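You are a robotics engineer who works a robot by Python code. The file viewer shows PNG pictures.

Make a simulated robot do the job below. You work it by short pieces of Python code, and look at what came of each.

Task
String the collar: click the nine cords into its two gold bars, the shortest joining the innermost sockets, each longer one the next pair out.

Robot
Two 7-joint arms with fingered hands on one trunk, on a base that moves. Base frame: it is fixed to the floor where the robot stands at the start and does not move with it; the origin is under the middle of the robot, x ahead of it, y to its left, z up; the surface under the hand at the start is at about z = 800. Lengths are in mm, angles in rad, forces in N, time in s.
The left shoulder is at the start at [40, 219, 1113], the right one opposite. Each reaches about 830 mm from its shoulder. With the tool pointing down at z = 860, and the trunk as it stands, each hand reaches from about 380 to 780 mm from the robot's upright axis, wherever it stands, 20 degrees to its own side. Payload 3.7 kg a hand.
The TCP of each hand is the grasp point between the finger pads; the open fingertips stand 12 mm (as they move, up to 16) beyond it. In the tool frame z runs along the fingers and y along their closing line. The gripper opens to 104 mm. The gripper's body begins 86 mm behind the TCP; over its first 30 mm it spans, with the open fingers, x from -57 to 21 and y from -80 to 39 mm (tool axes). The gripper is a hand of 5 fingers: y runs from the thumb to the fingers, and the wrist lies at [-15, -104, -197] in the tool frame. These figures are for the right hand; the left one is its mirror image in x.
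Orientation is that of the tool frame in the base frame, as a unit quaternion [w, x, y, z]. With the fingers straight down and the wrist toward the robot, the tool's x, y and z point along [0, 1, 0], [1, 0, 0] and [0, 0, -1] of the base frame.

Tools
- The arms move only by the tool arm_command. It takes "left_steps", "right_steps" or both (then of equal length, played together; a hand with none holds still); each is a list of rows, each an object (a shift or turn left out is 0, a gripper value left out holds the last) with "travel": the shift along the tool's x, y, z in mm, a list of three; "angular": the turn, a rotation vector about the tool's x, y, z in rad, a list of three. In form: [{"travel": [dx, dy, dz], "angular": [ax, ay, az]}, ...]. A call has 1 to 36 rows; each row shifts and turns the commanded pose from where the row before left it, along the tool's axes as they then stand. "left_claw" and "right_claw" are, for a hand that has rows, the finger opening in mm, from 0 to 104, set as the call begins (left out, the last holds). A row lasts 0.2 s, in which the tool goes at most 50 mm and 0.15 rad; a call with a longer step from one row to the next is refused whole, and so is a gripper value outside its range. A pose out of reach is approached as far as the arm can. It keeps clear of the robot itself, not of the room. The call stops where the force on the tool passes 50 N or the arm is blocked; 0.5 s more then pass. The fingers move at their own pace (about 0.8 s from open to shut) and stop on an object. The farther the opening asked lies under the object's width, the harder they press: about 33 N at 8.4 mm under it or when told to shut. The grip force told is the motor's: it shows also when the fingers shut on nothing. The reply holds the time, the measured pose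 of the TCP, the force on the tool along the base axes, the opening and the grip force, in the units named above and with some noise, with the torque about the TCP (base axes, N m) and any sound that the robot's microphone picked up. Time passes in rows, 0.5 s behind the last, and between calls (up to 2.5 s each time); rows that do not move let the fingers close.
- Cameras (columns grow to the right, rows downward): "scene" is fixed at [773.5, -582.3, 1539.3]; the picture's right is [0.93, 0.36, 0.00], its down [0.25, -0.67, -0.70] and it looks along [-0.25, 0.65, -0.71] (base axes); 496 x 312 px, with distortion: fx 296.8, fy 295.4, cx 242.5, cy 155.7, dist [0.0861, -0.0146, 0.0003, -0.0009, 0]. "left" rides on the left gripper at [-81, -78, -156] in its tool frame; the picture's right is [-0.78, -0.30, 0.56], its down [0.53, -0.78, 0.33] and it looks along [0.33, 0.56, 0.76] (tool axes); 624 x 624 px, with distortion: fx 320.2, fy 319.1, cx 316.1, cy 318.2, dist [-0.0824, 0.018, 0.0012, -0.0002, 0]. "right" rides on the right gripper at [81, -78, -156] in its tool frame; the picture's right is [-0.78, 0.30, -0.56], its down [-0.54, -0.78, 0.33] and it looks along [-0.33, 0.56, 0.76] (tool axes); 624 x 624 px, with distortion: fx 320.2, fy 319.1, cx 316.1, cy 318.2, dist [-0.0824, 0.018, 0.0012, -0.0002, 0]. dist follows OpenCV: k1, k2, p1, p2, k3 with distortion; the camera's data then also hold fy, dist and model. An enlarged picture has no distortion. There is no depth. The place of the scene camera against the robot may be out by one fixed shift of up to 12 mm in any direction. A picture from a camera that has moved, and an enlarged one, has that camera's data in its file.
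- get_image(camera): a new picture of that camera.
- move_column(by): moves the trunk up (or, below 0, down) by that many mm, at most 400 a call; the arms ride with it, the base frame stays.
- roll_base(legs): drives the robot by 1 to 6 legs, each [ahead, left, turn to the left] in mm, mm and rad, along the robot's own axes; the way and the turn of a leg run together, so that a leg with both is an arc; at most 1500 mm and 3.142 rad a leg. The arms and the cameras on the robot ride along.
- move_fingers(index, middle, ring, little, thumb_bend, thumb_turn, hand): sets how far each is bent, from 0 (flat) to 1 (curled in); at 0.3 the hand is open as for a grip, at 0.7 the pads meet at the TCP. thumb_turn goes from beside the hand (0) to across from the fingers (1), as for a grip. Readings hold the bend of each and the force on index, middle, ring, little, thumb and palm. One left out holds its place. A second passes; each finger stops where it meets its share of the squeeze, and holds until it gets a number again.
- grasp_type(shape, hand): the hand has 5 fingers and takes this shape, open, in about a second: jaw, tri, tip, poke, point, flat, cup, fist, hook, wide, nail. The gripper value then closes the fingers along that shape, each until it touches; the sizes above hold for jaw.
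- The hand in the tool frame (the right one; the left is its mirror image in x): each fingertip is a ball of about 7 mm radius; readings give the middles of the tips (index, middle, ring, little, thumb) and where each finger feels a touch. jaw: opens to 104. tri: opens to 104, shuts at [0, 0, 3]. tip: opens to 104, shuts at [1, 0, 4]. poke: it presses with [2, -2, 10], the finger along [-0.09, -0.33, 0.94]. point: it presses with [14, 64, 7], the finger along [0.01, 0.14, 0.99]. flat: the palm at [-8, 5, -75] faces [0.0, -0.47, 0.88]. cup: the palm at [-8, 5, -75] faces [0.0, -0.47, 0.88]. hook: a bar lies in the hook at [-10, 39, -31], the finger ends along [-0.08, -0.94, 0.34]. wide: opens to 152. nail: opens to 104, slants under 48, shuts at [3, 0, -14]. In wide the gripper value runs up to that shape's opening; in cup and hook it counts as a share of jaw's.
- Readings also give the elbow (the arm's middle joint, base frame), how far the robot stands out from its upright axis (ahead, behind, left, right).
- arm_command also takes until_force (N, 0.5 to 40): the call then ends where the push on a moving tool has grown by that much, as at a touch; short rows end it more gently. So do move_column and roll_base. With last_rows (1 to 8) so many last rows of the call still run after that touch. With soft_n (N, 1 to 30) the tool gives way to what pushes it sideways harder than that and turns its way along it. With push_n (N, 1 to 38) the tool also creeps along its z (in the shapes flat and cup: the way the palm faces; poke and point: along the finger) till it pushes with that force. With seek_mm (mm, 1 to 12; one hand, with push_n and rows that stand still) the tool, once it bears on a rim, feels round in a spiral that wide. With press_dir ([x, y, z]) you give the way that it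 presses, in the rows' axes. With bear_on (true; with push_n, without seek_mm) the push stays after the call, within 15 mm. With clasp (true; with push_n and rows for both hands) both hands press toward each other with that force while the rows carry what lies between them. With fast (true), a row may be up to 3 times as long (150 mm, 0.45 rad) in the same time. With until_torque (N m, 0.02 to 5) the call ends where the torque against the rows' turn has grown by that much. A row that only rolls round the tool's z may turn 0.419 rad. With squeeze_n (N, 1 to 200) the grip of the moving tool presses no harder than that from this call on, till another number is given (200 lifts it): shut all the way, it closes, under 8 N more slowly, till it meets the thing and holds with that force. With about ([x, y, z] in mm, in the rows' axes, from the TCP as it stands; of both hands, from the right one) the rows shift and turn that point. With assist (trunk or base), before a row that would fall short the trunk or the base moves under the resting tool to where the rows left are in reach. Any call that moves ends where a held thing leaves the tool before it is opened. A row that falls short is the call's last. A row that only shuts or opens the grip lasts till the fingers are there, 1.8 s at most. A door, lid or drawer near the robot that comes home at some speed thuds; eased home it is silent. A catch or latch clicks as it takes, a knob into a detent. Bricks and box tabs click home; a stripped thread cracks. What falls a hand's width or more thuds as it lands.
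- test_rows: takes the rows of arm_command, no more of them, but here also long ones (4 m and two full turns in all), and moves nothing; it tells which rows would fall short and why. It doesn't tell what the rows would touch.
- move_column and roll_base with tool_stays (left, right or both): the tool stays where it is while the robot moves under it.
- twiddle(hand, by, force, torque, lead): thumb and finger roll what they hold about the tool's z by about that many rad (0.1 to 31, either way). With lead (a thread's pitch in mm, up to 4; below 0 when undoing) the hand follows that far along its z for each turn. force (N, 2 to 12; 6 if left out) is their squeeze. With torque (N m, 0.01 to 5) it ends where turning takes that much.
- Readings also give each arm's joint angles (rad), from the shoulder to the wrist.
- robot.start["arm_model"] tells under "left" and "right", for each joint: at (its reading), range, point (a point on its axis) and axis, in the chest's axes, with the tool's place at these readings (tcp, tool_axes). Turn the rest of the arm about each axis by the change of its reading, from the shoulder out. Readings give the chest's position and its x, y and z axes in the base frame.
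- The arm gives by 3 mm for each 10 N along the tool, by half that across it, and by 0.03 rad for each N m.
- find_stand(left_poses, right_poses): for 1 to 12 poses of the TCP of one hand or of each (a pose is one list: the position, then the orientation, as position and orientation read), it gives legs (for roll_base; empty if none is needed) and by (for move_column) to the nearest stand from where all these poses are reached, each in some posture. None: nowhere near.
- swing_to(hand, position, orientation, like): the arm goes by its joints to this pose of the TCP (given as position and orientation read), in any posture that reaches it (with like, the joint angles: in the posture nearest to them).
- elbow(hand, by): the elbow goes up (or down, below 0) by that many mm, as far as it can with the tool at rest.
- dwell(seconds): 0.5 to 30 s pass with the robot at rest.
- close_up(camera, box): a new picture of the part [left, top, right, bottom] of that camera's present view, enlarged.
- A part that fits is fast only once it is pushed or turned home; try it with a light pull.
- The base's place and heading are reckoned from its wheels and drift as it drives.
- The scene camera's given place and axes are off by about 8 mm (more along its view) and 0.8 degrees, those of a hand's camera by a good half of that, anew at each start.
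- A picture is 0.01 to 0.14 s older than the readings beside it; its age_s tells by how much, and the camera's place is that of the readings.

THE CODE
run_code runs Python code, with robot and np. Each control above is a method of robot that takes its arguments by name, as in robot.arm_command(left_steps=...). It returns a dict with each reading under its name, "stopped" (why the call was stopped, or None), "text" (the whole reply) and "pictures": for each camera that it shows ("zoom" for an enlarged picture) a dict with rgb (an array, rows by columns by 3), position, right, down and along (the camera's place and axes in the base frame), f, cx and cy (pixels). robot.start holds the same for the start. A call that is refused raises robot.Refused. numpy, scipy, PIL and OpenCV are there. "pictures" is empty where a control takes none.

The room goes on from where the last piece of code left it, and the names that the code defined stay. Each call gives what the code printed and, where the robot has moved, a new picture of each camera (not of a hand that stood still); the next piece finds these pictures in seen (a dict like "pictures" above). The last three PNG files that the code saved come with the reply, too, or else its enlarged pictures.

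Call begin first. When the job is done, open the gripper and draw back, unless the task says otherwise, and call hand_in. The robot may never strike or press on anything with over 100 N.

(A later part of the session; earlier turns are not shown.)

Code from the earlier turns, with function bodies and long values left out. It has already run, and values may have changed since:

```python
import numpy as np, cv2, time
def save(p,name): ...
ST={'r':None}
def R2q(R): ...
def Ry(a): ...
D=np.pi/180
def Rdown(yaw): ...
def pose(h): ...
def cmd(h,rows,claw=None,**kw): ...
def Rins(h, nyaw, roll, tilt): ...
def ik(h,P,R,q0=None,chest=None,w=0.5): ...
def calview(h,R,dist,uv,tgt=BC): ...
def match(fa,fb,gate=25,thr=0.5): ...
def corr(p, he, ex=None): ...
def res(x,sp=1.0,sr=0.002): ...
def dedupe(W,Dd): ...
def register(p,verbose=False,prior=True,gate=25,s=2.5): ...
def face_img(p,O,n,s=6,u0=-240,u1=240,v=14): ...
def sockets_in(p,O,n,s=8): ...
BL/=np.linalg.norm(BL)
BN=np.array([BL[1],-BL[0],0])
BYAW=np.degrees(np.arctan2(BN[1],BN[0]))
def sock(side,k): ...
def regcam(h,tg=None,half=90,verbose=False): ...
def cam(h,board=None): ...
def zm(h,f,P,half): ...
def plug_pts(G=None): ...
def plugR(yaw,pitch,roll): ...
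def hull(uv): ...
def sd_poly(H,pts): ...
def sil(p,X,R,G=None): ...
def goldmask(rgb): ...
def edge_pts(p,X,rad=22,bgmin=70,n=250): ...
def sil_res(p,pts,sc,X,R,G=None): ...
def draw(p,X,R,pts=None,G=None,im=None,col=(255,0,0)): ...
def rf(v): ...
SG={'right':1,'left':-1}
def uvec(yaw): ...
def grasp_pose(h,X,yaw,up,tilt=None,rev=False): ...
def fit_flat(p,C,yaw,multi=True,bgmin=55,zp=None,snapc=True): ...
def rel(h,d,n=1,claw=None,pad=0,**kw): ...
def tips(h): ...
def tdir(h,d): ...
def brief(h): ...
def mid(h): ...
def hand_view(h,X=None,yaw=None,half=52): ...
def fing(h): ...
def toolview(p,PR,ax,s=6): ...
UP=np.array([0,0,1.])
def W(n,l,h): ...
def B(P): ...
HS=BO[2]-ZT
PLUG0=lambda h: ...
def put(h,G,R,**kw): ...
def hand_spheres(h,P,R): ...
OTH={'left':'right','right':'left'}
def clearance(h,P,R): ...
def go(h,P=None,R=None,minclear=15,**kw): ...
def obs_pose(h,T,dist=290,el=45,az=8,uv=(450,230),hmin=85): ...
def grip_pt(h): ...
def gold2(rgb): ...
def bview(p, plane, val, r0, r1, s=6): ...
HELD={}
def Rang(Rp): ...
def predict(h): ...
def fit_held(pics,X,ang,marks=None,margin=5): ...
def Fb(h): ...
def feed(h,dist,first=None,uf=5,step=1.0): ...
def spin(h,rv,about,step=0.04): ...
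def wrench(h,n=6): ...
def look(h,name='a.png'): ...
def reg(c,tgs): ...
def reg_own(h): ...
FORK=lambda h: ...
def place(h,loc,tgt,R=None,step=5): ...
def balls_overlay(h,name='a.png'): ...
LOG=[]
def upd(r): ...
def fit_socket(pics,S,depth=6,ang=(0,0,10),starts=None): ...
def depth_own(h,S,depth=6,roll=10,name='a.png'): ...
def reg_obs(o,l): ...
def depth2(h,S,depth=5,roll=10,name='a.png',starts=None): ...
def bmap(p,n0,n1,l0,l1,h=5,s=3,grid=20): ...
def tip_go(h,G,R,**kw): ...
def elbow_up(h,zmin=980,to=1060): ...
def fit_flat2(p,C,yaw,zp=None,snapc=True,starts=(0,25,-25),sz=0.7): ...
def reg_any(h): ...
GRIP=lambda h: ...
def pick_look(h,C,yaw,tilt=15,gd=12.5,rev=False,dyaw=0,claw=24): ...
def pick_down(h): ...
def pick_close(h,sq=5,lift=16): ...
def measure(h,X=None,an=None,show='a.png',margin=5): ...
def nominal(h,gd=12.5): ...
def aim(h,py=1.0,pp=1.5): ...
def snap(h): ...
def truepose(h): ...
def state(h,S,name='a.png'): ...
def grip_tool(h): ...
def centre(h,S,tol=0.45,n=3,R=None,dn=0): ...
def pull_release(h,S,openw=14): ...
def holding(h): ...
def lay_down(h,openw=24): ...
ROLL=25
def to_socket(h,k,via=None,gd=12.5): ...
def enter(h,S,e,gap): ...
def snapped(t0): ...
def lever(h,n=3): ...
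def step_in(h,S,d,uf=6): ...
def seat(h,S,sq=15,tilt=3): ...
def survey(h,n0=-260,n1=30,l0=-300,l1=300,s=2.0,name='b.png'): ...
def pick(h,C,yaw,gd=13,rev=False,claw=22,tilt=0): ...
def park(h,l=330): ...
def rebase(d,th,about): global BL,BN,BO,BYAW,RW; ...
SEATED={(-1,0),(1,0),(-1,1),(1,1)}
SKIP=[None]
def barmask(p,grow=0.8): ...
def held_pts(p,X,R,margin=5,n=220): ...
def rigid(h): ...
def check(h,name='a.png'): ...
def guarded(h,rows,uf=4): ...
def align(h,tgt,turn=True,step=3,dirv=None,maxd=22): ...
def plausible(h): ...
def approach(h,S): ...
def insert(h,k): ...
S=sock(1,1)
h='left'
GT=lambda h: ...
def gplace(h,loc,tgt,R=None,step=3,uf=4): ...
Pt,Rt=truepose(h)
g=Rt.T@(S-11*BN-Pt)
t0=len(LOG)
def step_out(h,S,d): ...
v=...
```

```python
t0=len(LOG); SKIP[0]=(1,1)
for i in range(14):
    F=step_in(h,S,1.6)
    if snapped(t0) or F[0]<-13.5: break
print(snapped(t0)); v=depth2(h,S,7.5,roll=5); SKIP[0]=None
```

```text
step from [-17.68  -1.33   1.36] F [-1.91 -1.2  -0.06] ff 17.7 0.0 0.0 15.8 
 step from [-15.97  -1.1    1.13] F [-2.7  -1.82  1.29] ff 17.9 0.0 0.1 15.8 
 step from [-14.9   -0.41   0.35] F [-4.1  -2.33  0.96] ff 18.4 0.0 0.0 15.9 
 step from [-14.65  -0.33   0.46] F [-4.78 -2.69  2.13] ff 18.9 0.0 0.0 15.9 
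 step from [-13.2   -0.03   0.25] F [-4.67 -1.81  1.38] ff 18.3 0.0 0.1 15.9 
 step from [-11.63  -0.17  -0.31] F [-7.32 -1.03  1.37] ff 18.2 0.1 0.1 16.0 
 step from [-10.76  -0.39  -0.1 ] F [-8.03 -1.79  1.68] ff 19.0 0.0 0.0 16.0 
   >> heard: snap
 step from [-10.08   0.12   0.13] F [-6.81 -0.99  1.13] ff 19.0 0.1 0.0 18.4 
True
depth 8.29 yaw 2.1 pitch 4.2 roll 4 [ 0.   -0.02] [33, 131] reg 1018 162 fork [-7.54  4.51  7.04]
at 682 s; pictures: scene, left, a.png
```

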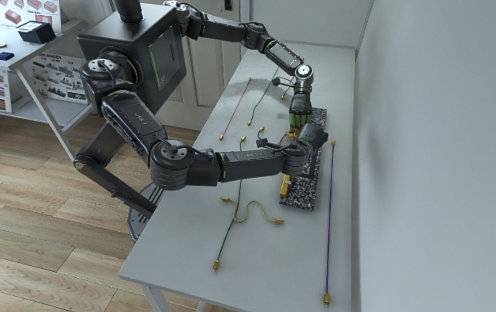

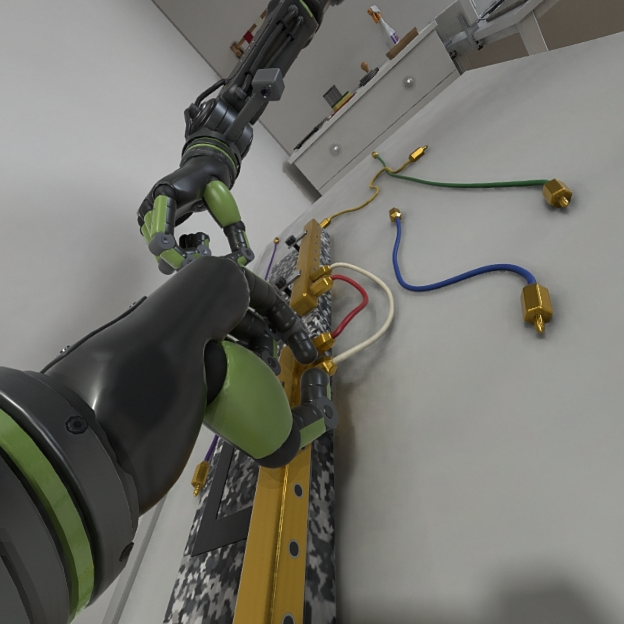

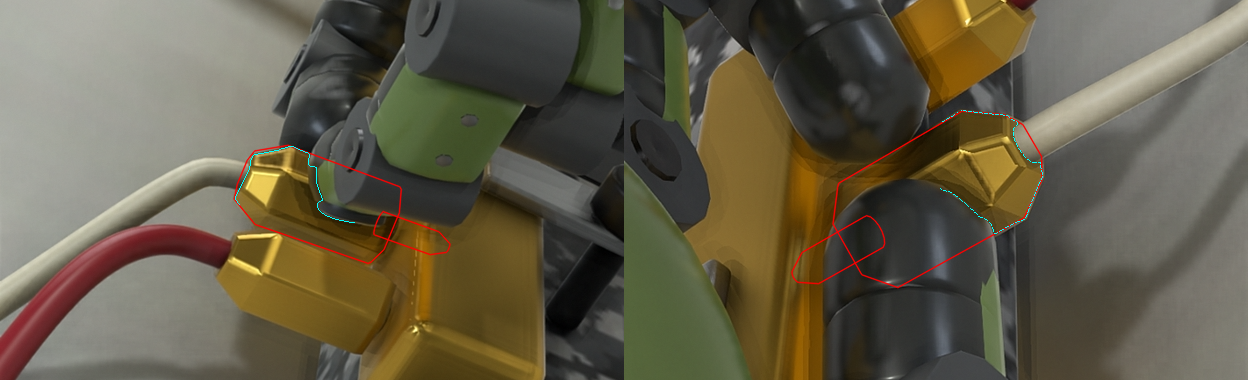

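```python
def home(h,S,fmax=10.5,n=5):
    for i in range(n):
        if Fb(h)[0]<-fmax: break
        step_in(h,S,1.2)
def pull_release(h,S,openw=14):
    F=Fb(h); rel(h,BN*min(0,F[0])*0.5+0.3*(F[1]*BL+F[2]*UP),n=3,pad=3); fs=[Fb(h)[0]]
    for i in range(4):
        if Fb(h)[0]>-1.5: break
        rel(h,BN*Fb(h)[0]*0.45,n=1,pad=3); fs.append(Fb(h)[0])
    cmd(h,[{}]*3,claw=openw); print('unload',np.round(fs,1),'open',Fb(h),ST['r'][h+'_finger forces'])
    P0,R=pose(h)
    r=rel(h,-4*BN-3*R[:,2],n=2,until_force=4)
    if r['stopped']: raise RuntimeError('touch on leaving')
    r=rel(h,-10*BN-14*R[:,2],n=3,until_force=4)
    if r['stopped']: raise RuntimeError('touch on leaving')
    rel(h,-10*BN+40*UP,n=3,pad=1)
home(h,S); pull_release(h,S); park('left')
def gaps(c,keys,name='a.png',el=62,lc=None,s=7):
    ls=[B(sock(*k))[1] for k in keys]; lc=np.mean(ls) if lc is None else lc
    Po,Ro,info=obs_pose(c,W(0,lc,HS),dist=280,el=el,az=-0.3,uv=(480,300)); P0,_=pose(c)
    go(c,Po+UP*30,Ro,fix=0); go(c,Po,Ro,fix=0); elbow_up(c,940,1020); cmd(c,[{}]*2)
    fo,no=reg_obs(c,lc); ims=[]; out={}
    for k in keys:
        p=zm(c,fo,sock(*k)-8*BN,52); l=B(sock(*k))[1]
        im=bview(p,'h',HS,(-27,6),(l-10,l+10),s).copy()
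        # rear end of the plug along n, from the gold mask
        m=gold2(im); col=m[:,int(5*s):int(15*s)].sum(1); rows=np.nonzero(col>1.5*s)[0]; 
        rear=6-rows[rows<int(31*s)].max()/s
        cv2.line(im,(0,6*s),(20,6*s),(255,0,0),1); cv2.putText(im,'%.1f'%rear,(4,im.shape[0]-5),0,0.5,(255,0,0),1); ims.append(im); out[k]=round(float(rear),1)
    print(out,'cam n',B(fo['position'])[0]); save(np.hstack(ims),name); return out
gaps('right',[(1,1),(1,0),(-1,0),(-1,1)])
```

```text
step from [-7.68  0.09  0.17] F [-7.24 -1.75  2.51] ff 19.2 0.0 0.0 19.5 
 step from [-7.55  0.32 -0.  ] F [-10.75  -0.05   3.31] ff 19.3 0.0 0.0 23.8 
unload [-1.9  0. ] open [-0.28 -0.91  0.33] [0.0, 0.0, 0.0, 0.0, 1.3, 0.0]
{(1, 1): -20.1, (1, 0): -20.7, (-1, 0): -21.0, (-1, 1): -19.6} cam n 3.399600484203204
at 699 s; pictures: scene, right, left, a.png
```

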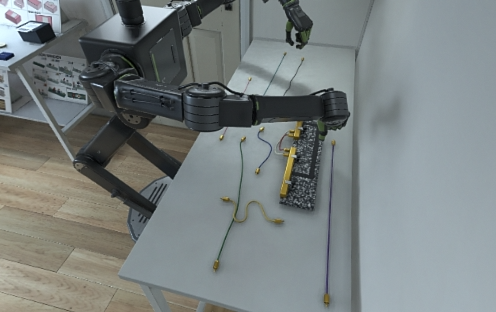

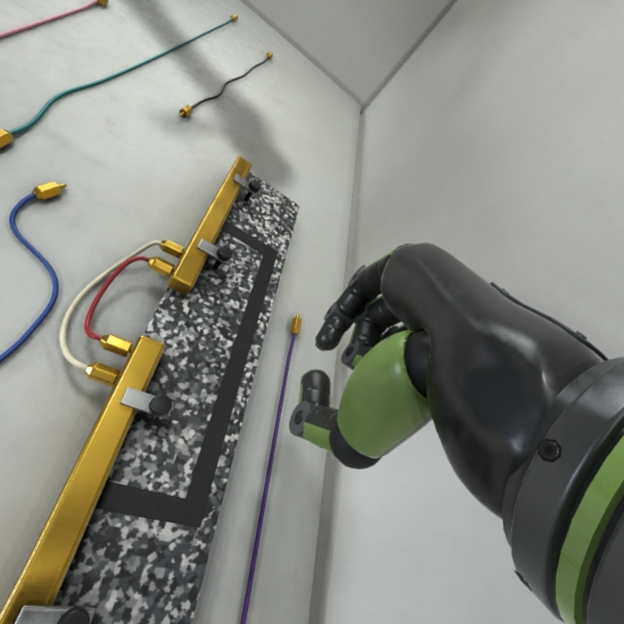

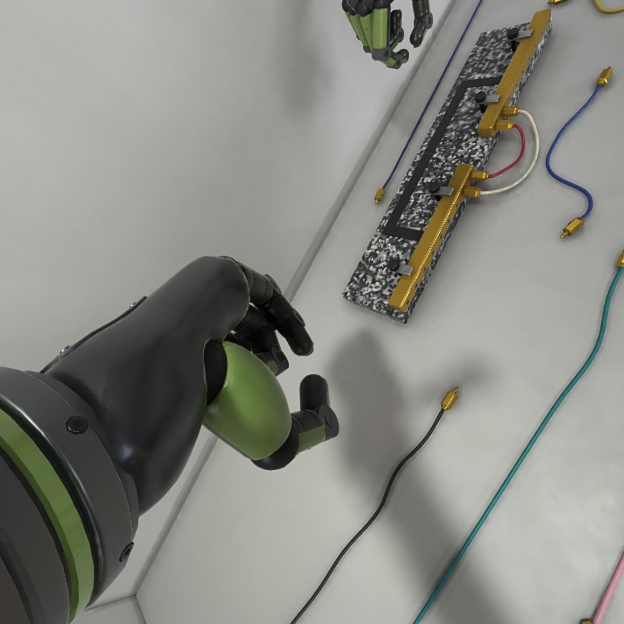

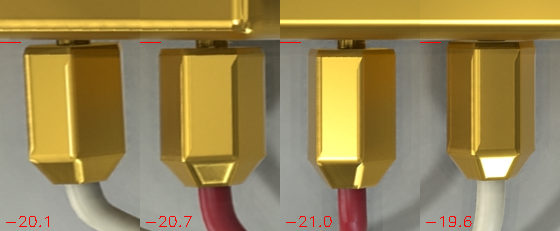

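```python
def observer(o,S):
    Po,Ro,info=obs_pose(o,S-18*BN,dist=300,el=28,az=8,uv=(470,260),hmin=80)
    go(o,Po+[0,0,50],Ro,fix=0); go(o,Po,Ro,fix=0); elbow_up(o,940,1020); cmd(o,[{}]*2)
def regrip(h,key,roll0,depth=7.7,roll=31):
    S=sock(*key); o=OTH[h]; observer(o,S); SKIP[0]=key
    Rr=Rins(h,BYAW-SG[h]*2,roll,3); g=np.array([3.7*SG[h],0.3,-11.0]); G=S-(9-depth+13)*BN
    P1=G-28*BN-30*Rr[:,2]+25*UP-Rr@g
    go(h,P1+UP*40,Rr,claw=16,fix=0); go(h,P1,Rr,fix=0,step=12); elbow_up(h,940,1020)
    gplace(h,g,G-12*BN-15*Rr[:,2],Rr)
    v=depth2(h,S,depth,roll=roll0)
    assert np.hypot(v[1],v[2])<11
    G=S-(9-v[0]+13)*plugR((BYAW+v[1])*D,v[2]*D,0)[:,0]
    gplace(h,g,G-4*BN-5*Rr[:,2],Rr,step=2); gplace(h,g,G,Rr,step=1.5,uf=3)
    cmd(h,[{}]*6,claw=0,squeeze_n=6); cmd(h,[{}]*4,claw=0,squeeze_n=16); brief(h)
    return depth2(h,S,v[0],roll=v[3])
h='left'; key=(-1,0); S=sock(*key)
v=regrip(h,key,0)
```

```text
go right err 3.8 mm 0.004 rad t: 700.7
depth 8.01 yaw -3.1 pitch 2.0 roll -11 [-0.06 -0.12] [162, 0] reg 1124 304 fork [-28.87   7.54  14.76]
left P [650.7, 148.1, 821.1] F [0.45, 0.51, 0.19] w 4.4 grip 16.2 ff [12.8, 0.1, 14.2] tips [[-6.9, 7.9, -12.8], [-1.9, -12.9, -14.7]] touch [[-4.2, 3.6, -9.9], None, None, None, [-1.8, -6.9, -10.6]] stop None
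depth 7.82 yaw -3.4 pitch 4.2 roll -17 [-0.01 -0.02] [41, 55] reg 921 233 fork [-14.38   3.8    1.62]
at 718 s; pictures: scene, right, left, a.png
```

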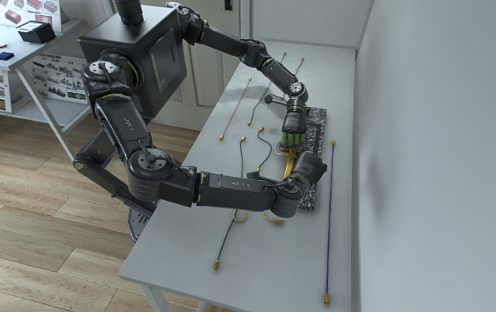

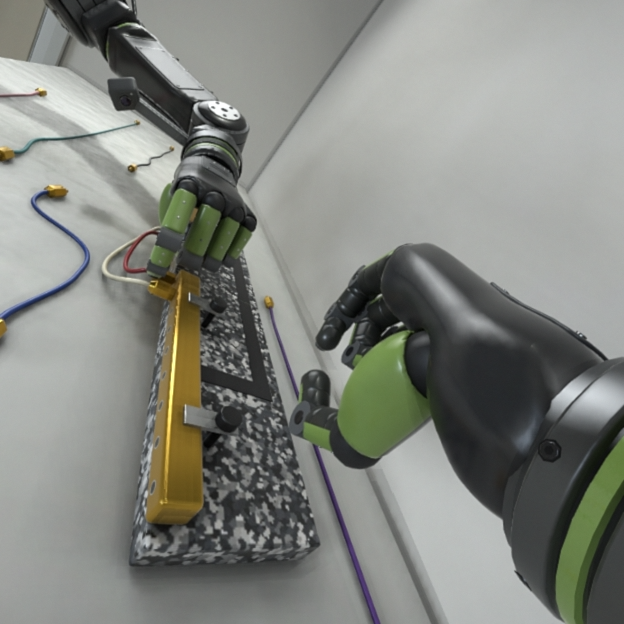

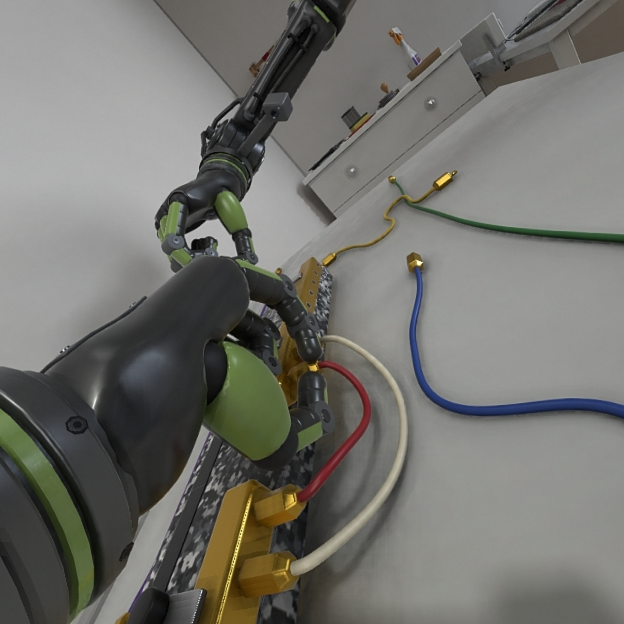

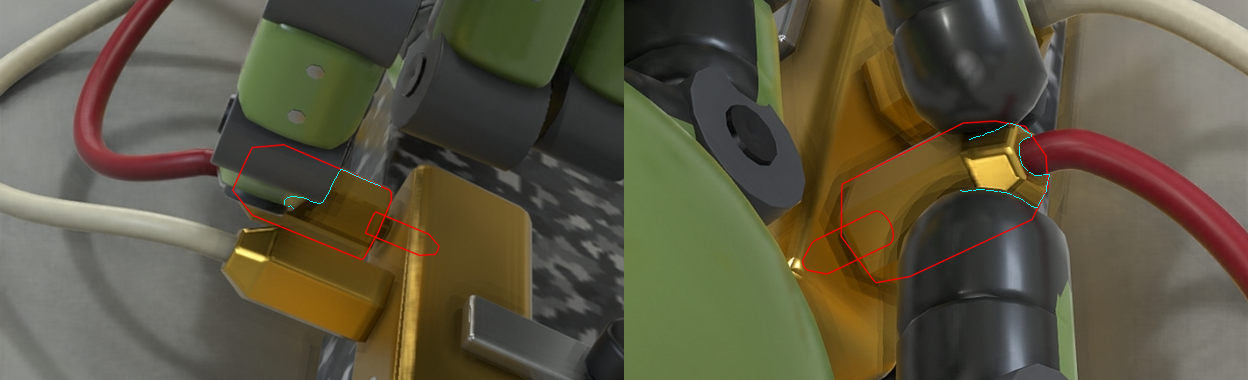

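```python
def press_home(h,S,v,L=14):
    reg_own(h); Pt,Rt=truepose(h); Gp=S-L*plugR((BYAW+v[1])*D,v[2]*D,0)[:,0]; g=Rt.T@(Gp-Pt)
    HELD[h]=dict(Xt=np.array([-8.5*SG[h],g[1],g[2]]),Rt=np.eye(3)); centre(h,S,n=2)
    home(h,S,n=9); pull_release(h,S); SKIP[0]=None
press_home(h,S,v); park('left')
h='right'; key=(1,0); S=sock(*key)
park('right',200)
v=regrip(h,key,-22,depth=8.0)
```

```text
grip pt [-14.47   0.02   0.17] F [ 0.24  2.18 -0.4 ]
 step from [-14.46   0.01   0.15] F [-2.03  1.11  0.25] ff 13.9 0.0 0.0 14.5 
 step from [-13.76  -1.42   0.64] F [-1.72  0.33  1.4 ] ff 14.6 0.0 0.0 14.0 
 step from [-12.42  -0.67   0.38] F [-3.61 -0.09  0.91] ff 14.4 0.0 0.1 13.8 
 step from [-12.37  -0.51   0.35] F [-5.82 -1.62  1.91] ff 16.2 0.0 0.0 14.0 
 step from [-12.62  -1.48   0.08] F [-6.4  -1.96  1.64] ff 16.2 0.1 0.0 13.8 
 step from [-12.6    0.11  -0.44] F [-9.83 -0.33  2.16] ff 17.5 0.0 0.0 16.0 
 step from [-12.3   -0.34  -0.41] F [-10.92  -1.82   2.4 ] ff 17.2 0.0 0.0 15.2 
unload [-2.2 -0.4] open [-0.03 -0.4   0.38] [0.1, 0.0, 0.0, 0.1, 0.0, 0.1]
   >> right hand out of reach, approached as far as the arm can: row 8 (row 8: joint 3, 7 at its end (1 is at the shoulder); short by 9.0 mm and 0.052 rad)
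go right err 25.6 mm 0.152 rad t: 745.1
depth 8.22 yaw 1.7 pitch 0.6 roll -27 [-0.01  0.06] [129, 31] reg 1289 289 fork [-26.42 -11.05  15.79]
right P [642.5, 241.5, 822.9] F [-0.38, -0.09, 0.83] w 5.0 grip 16.3 ff [14.0, 0.2, 13.4] tips [[3.3, 8.8, -12.9], [2.7, -12.9, -14.4]] touch [[0.7, 4.0, -9.7], None, None, None, [-0.2, -7.0, -9.0]] stop None
depth 8.69 yaw -7.7 pitch 9.5 roll -28 [-0.02 -0.03] [0, 50] reg 986 280 fork [-14.37  -2.14   2.37]
at 764 s; pictures: scene, right, left, a.png
```

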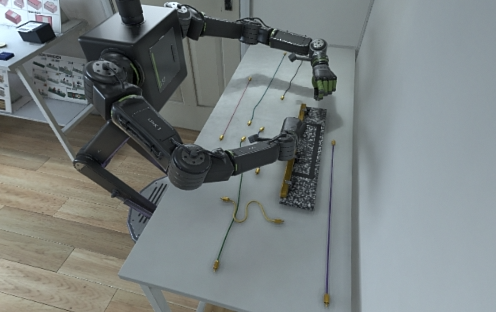

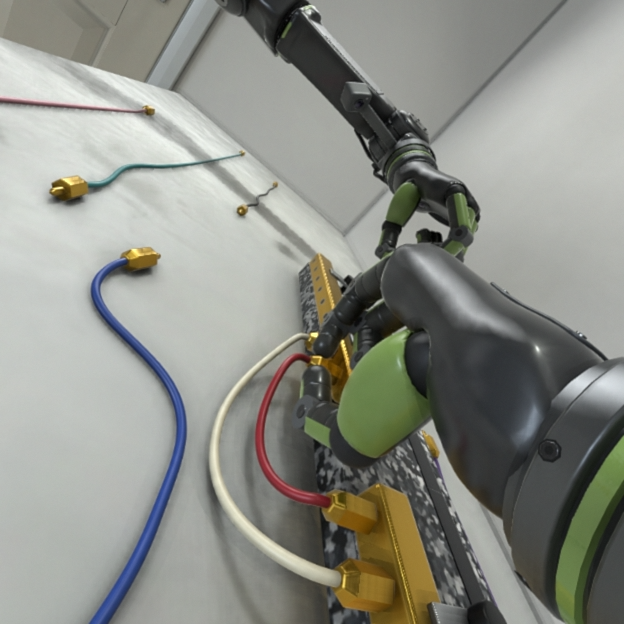

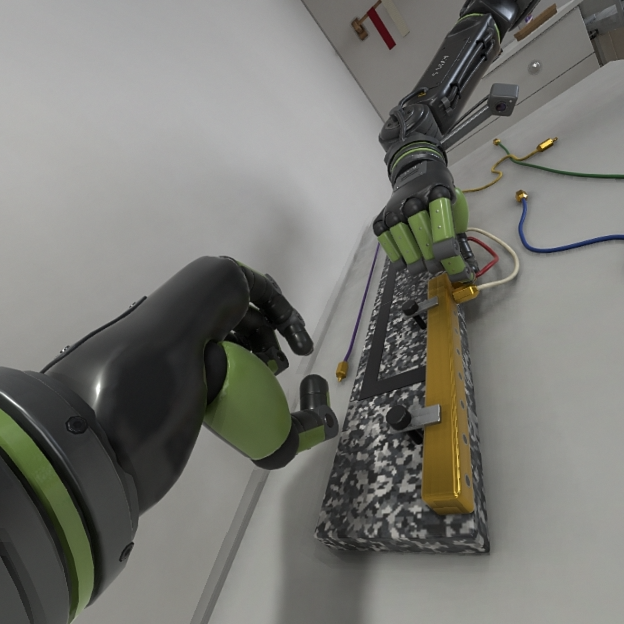

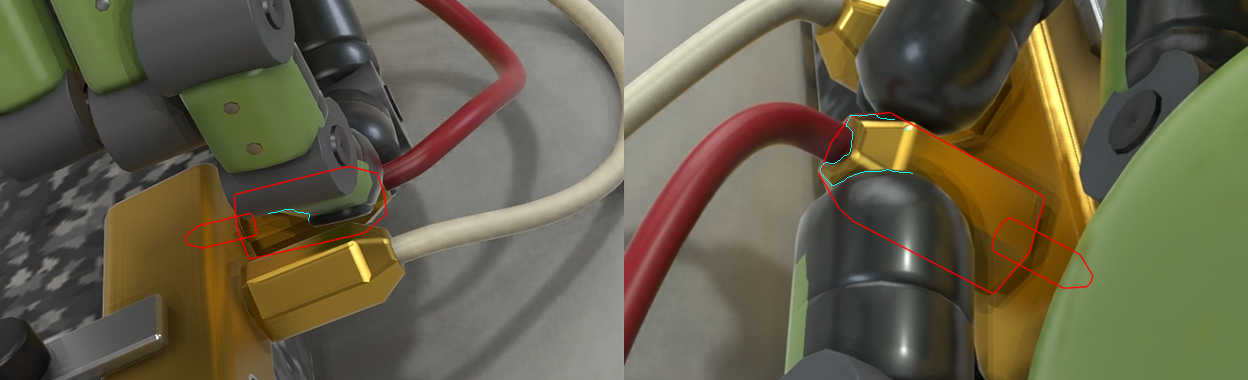

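```python
print(ST['r']['right_joint angles'],ST['r']['right_elbow'],ST['r']['left_joint angles'])
press_home(h,S,[8.3,-3,7.5]); park('left')
gaps('right',[(1,1),(1,0),(-1,0),(-1,1)]); print(ST['r']['right_joint angles'])
```

```text
[1.215, 0.503, -1.571, 1.332, -0.588, 0.604, 1.644] [477.1, -170.1, 1015.3] [1.129, 0.757, -1.134, 1.086, 2.442, -1.047, -1.424]
grip pt [-14.58   0.03  -0.09] F [-1.46  0.97 -2.54]
 step from [-14.59   0.03  -0.07] F [-3.14  1.26 -2.06] ff 14.7 0.0 0.1 14.8 
 step from [-14.27   0.34   0.09] F [-5.94  1.34 -0.72] ff 14.6 0.0 0.1 14.1 
 step from [-13.69   0.56  -0.12] F [-6.03  1.32 -1.77] ff 14.6 0.1 0.0 14.2 
 step from [-13.47   0.67   0.09] F [-5.54  1.18 -2.1 ] ff 13.2 0.0 0.0 15.0 
 step from [-11.15  -1.04   0.11] F [-7.65 -1.46 -1.63] ff 16.9 0.0 0.0 16.5 
 step from [-11.46   0.2    0.39] F [-9.74  0.34 -0.76] ff 16.7 0.0 0.0 15.9 
 step from [-11.04   0.12   0.33] F [-11.33  -0.48   0.08] ff 16.8 0.0 0.1 16.1 
unload [-1.6  0.2] open [ 0.2   0.41 -0.48] [0.1, 0.0, 0.1, 0.0, 0.0, 0.1]
{(1, 1): -20.3, (1, 0): -19.6, (-1, 0): -19.9, (-1, 1): -19.7} cam n 3.5270383251010973
[1.674, 0.325, -1.82, 0.833, -0.679, 1.08, 1.995]
at 789 s; pictures: scene, right, left, a.png
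```

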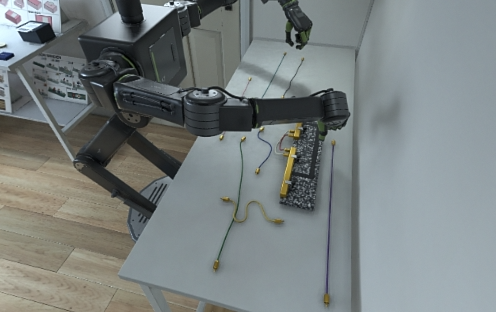

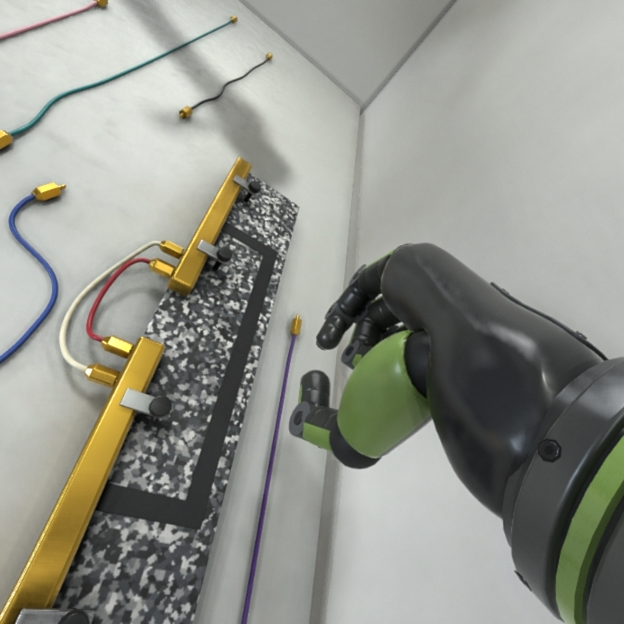

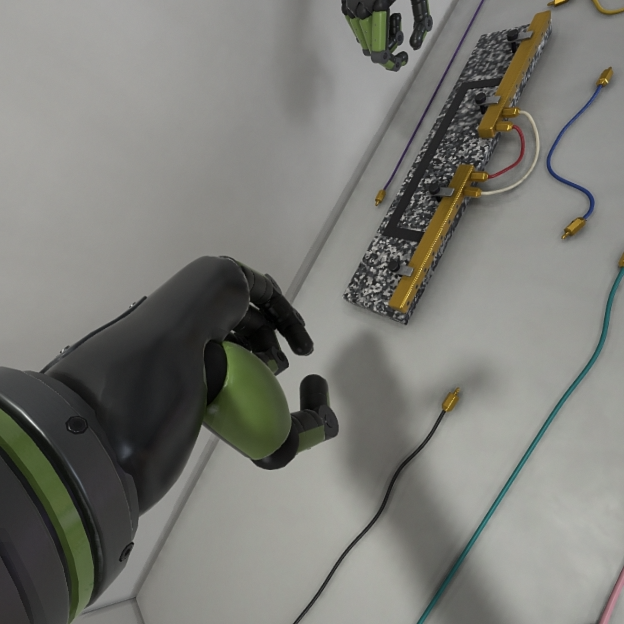

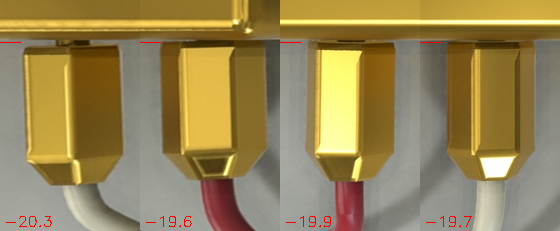

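```python
def posture(h):
    q=np.array(ST['r'][h+'_joint angles'])
    if q[5]<0: return
    s=SG[h]; P0,R0_=pose(h)
    go(h,W(-20,-s*220,230),Rdown(BYAW+s*75),fix=0)
    P=W(-60,-s*260,230); R=Rdown(BYAW+s*50)
    qq,e,m,el=ik(h,P,R,np.array([1.6,0.9,-1.4,2.0,1.5,-1.2,0.4])); print('swing',qq,e,el)
    assert clearance(h,P,R)[0]>120
    r=upd(robot.swing_to(hand=h,position=P.tolist(),orientation=R2q(R),like=qq.tolist())); print(r[h+'_joint angles'],r['stopped'])
posture('right')
h='left'; key=(1,1); S=sock(*key)
go('left',W(-70,170,170),Rdown(BYAW-60),fix=0)
v=regrip(h,key,5,depth=8.4)
```

```text
swing [ 1.58  1.18 -1.2   1.81  1.8  -1.3  -0.2 ] 0.00020914508607425045 [ 365.24 -337.57 1123.85]
[1.576, 1.175, -1.178, 1.81, 1.801, -1.321, -0.204] None
go right err 3.2 mm 0.008 rad t: 799.8
depth 8.54 yaw -0.4 pitch 2.9 roll 15 [-0.03 -0.05] [143, 0] reg 1301 196 fork [-27.21   9.89  15.92]
left P [642.3, 249.2, 822.6] F [-0.48, -0.28, 0.47] w 5.3 grip 14.8 ff [9.8, 0.0, 9.1] tips [[-3.9, 9.2, -14.1], [-2.5, -12.0, -15.2]] touch [[-1.6, 4.4, -10.2], None, None, None, [-2.0, -6.8, -10.1]] stop None
depth 8.58 yaw 4.4 pitch 7.1 roll 23 [-0.02 -0.02] [13, 72] reg 1128 143 fork [-13.27   2.37   1.81]
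at 817 s; pictures: scene, right, left, a.png
```

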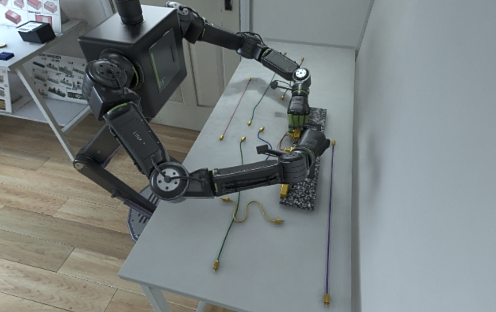

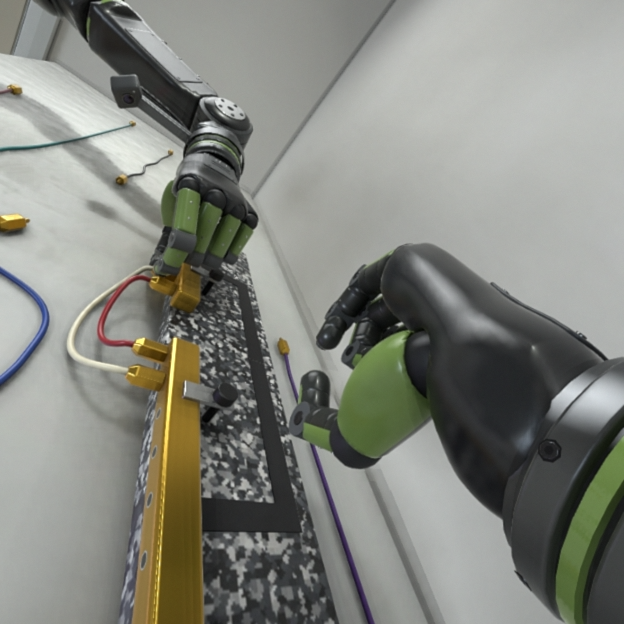

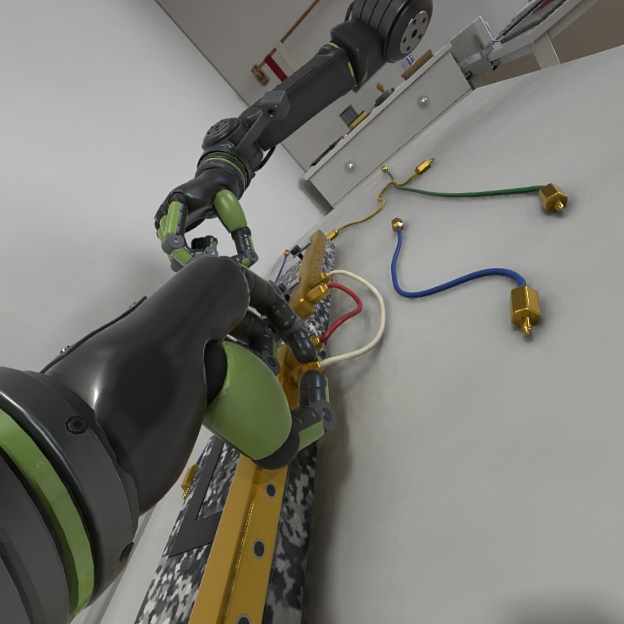

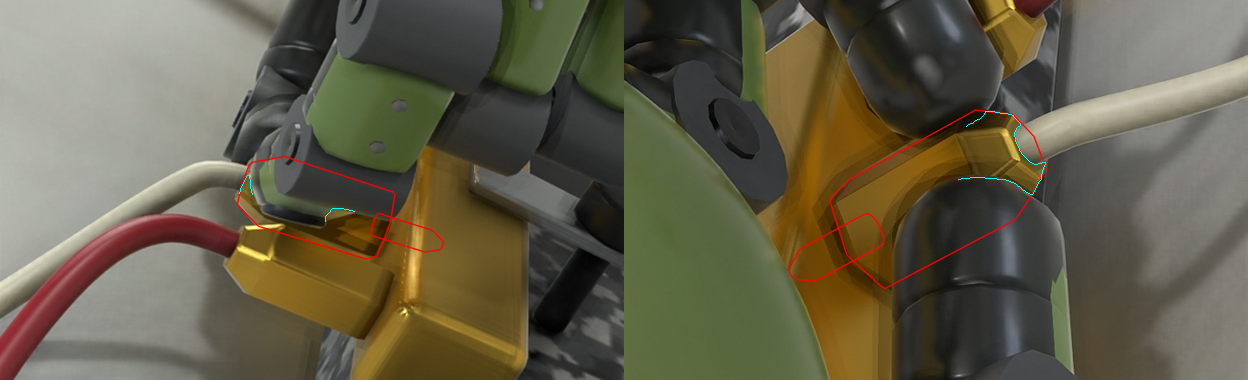

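```python
press_home(h,S,v,L=13)
def insert(h,k):
    S=sock(-SG[h],k); e,gap=approach(h,S)
    t=enter(h,S,e,gap)
    if t[0]<2.0 or np.hypot(t[1],t[2])>1.6 or Fb(h)[0]<-4: raise RuntimeError('entry doubtful')
    ok=seat(h,S,sq=17)
    if not ok: look(h); raise RuntimeError('no snap')
    home(h,S,fmax=10.5,n=6)
    SEATED.add((-SG[h],k)); pull_release(h,S)
    o=OTH[h]; fo=cam(o); save(zm(o,fo,S-12*BN,52)['rgb'][130:500],'a.png')
def to_socket(h,k,via=None,gd=12.5):
    s=-SG[h]; S=sock(s,k); l=B(S)[1]; o=OTH[h]
    if via is not None: put(h,via,Rins(h,BYAW+s*35,10,0),step=10,astep=0.08,fix=0)
    put(h,W(-50,l+s*2,HS+7),Rins(h,BYAW-s*1,ROLL,-6),step=10,astep=0.08,fix=0); elbow_up(h,940,1020)
    observer(o,S); cmd(h,[{}]*2); brief(h)
    measure(h,*nominal(h,gd)); print('plausible',plausible(h),ST['r']['left_joint angles'],ST['r']['right_joint angles']); return S
go('right',W(-40,-200,170),Rdown(BYAW+60),fix=0)
pick('left',W(-126,74,5),BYAW+80)
S=to_socket('left',2,via=W(-95,82,50))
```

```text
grip pt [-13.83   0.01  -0.94] F [-0.47 -4.   -1.55]
 step from [-13.88   0.05  -0.92] F [-2.08 -3.21 -1.77] ff 15.9 0.1 0.0 14.9 
 step from [-13.64   0.19  -0.63] F [-4.32 -3.14 -2.31] ff 15.9 0.0 0.1 15.3 
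 step from [-13.11   0.1    0.  ] F [-6.04 -3.46 -1.89] ff 15.7 0.0 0.1 15.3 
 step from [-12.35   0.2   -0.3 ] F [-7.62 -1.98 -0.91] ff 15.5 0.0 0.0 15.8 
 step from [-11.79  -0.39  -0.03] F [-9.82 -3.58 -2.08] ff 16.0 0.1 0.0 16.0 
 step from [-10.88  -0.29   0.15] F [-11.57  -3.    -0.67] ff 16.7 0.1 0.0 15.9 
unload [-1.5  0.3] open [-0.06 -0.12 -0.01] [0.0, 0.0, 0.0, 0.0, 0.1, 0.0]
go right err 3.5 mm 0.009 rad t: 838.1
plug [-118.81   82.23    5.21] yaw 67.4 score 0.72 reg 1215 [-1.46  0.7   2.48]
low: plug [-118.54   82.16    5.21] 68.4 score 0.60 reg 821 err along 0.8 across -1.5 z -4.7
low: plug [-118.62   82.21    5.2 ] 68.2 score 0.57 reg 805 err along -0.9 across 0.2 z -4.6
left P [531.7, 253.0, 793.2] F [0.47, -0.08, 2.79] w 8.3 grip 5.3 ff [5.5, 0.1, 4.4] tips [[-3.8, 10.2, -13.5], [-1.9, -12.5, -14.4]] touch [[-3.6, 6.6, -10.6], None, None, None, [-2.5, -8.5, -11.9]] stop None
left P [530.7, 255.3, 806.6] F [-0.07, 0.19, 0.17] w 7.2 grip 5.1 ff [2.8, 0.0, 2.9] tips [[-3.8, 10.2, -13.5], [-1.5, -10.8, -14.9]] touch [[-2.1, 3.9, -9.6], None, None, None, [-1.1, -5.6, -10.8]] stop None
left P [602.4, 268.3, 832.1] F [-0.5, 0.23, -0.12] w 5.9 grip 10.1 ff [8.5, 0.1, 8.3] tips [[-4.3, 9.5, -14.0], [-2.9, -12.6, -15.0]] touch [[-0.9, 4.0, -9.5], None, None, None, [-3.1, -6.9, -10.0]] stop None
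tip [-26.38  83.94  40.67] ypr [  1.19   2.51 -24.44] inl [155, 101] reg 1276 196 in tool [  9.31   0.43 -11.58] [ 0.99 -0.01 -0.16]
plausible True [1.119, 0.693, -1.318, 1.358, 2.318, -1.058, -1.311] [1.012, 0.562, -0.949, 1.22, 2.087, -0.901, -1.161]
at 862 s; pictures: scene, right, left, b.png, a.png
```

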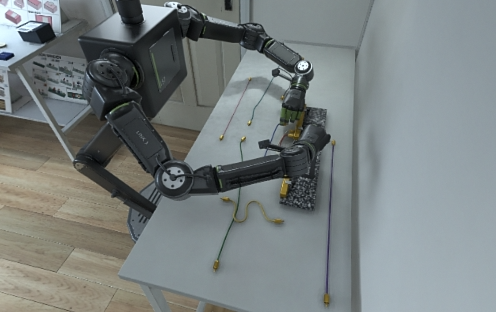

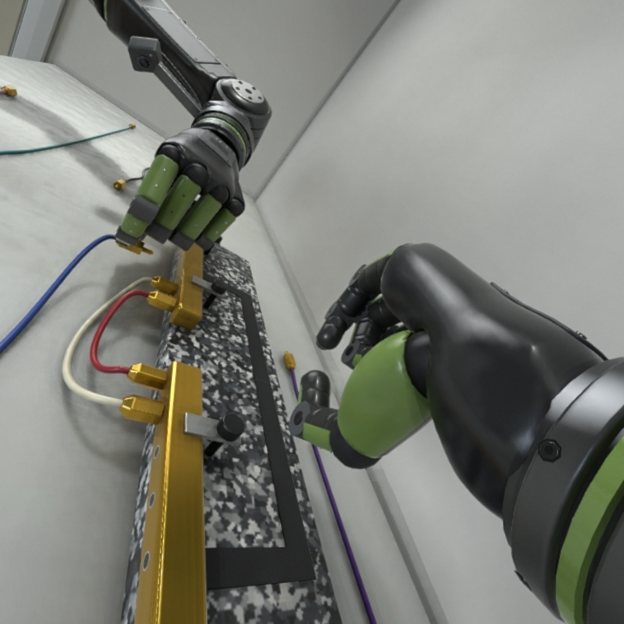

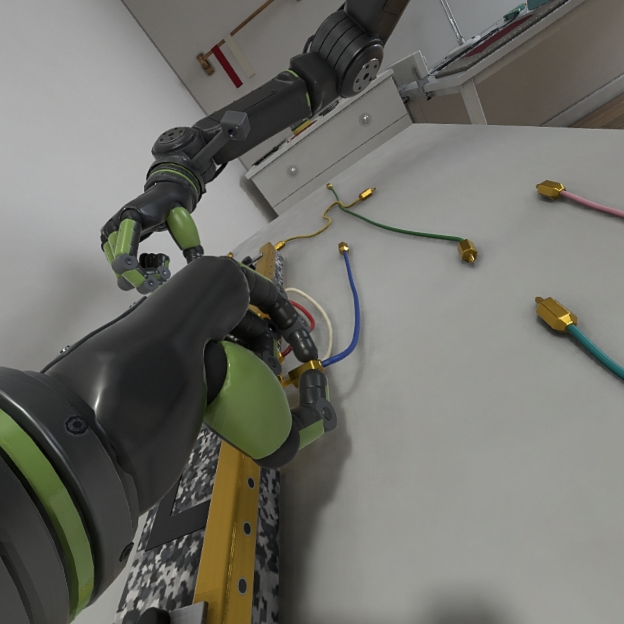

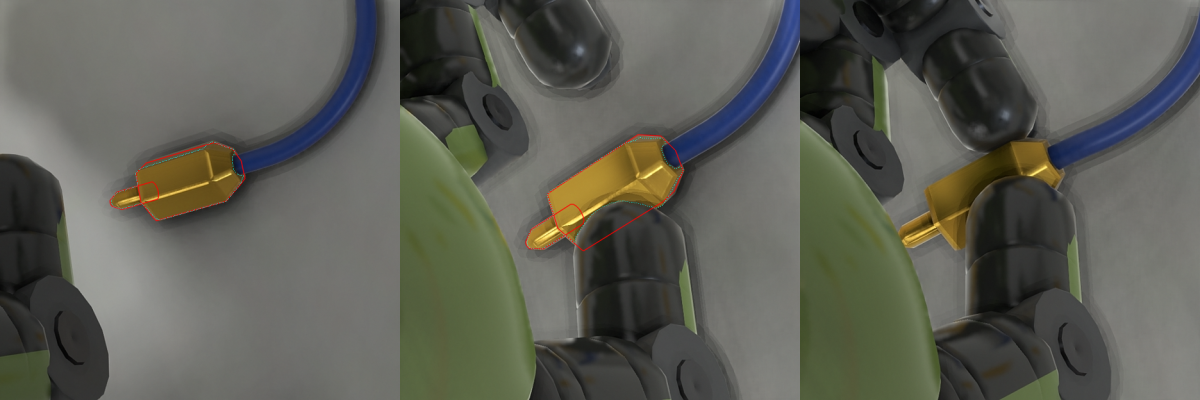

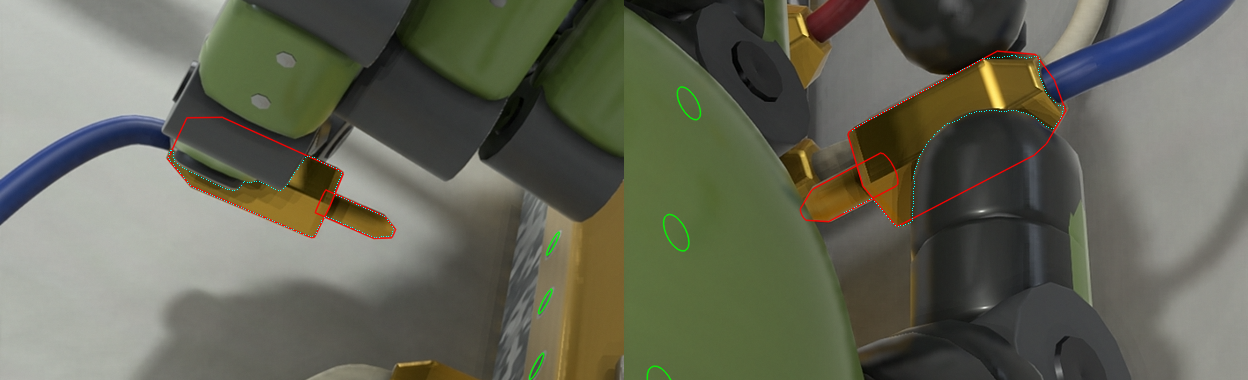

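```python
insert('left',2)
park('left')
go('right',W(-60,-190,170),Rdown(BYAW+40),fix=0); elbow_up('right'); cmd('right',[{}]*2)
f=survey('right',-240,50,-380,140,2.0)
```

```text
rigid tip [-15.72  83.6   31.89] ypr [  0.69   1.88 -24.54] agree [153, 110]
tip [-4.69 -0.07 -0.2 ] F [ 0.26  0.49 -0.17]
feed 8.192315693348682 TCP [-17.74  79.08  19.4 ] F [-2.8  -0.12 -0.16] tips [[-4.9, 9.4, -14.3], [-4.8, -11.8, -15.2]] ff [9.1, 0.0, 0.0, 9.0] None []
if no slip: tip [ 3.42 -0.75 -0.46] ypr [  0.13   2.31 -24.46] 186
 step from [-18.03  -0.99  -1.46] F [-3.99  0.48 -0.79] ff 14.6 0.1 0.0 15.7 
 step from [-17.69  -0.55  -0.48] F [-6.43  0.14 -0.31] ff 15.3 0.0 0.0 15.8 
grip pt [-15.65   0.1   -0.47] F [-1.32 -1.82 -3.55]
 step from [-15.6    0.06  -0.51] F [-4.05 -1.85 -3.35] ff 16.7 0.1 0.1 16.0 
 step from [-15.54   0.25  -0.14] F [-5.94 -1.37 -2.77] ff 16.0 0.1 0.1 16.0 
 step from [-15.19   0.05   0.2 ] F [-7.   -1.32 -2.19] ff 16.2 0.1 0.0 15.9 
   >> heard: snap
 step from [-14.04  -0.01   0.72] F [-5.98 -0.5  -2.16] ff 15.1 0.1 0.0 16.3 
SNAP lever [-1.27  1.58  3.06]
 step from [-11.33   0.25   0.41] F [-6.08 -1.15 -1.9 ] ff 14.8 0.0 0.0 15.7 
 step from [-9.84  0.33  0.36] F [-8.45  0.84 -1.63] ff 14.9 0.0 0.0 16.4 
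 step from [-9.55  0.12  0.34] F [-10.64   0.99  -0.08] ff 16.0 0.0 0.0 16.4 
unload [0.2] open [0.61 0.37 0.  ] [0.0, 0.0, 0.0, 0.0, 0.0, 0.0]
go right err 4.2 mm 0.004 rad t: 901.8
at 903 s; pictures: scene, right, left, a.png, b.png
```

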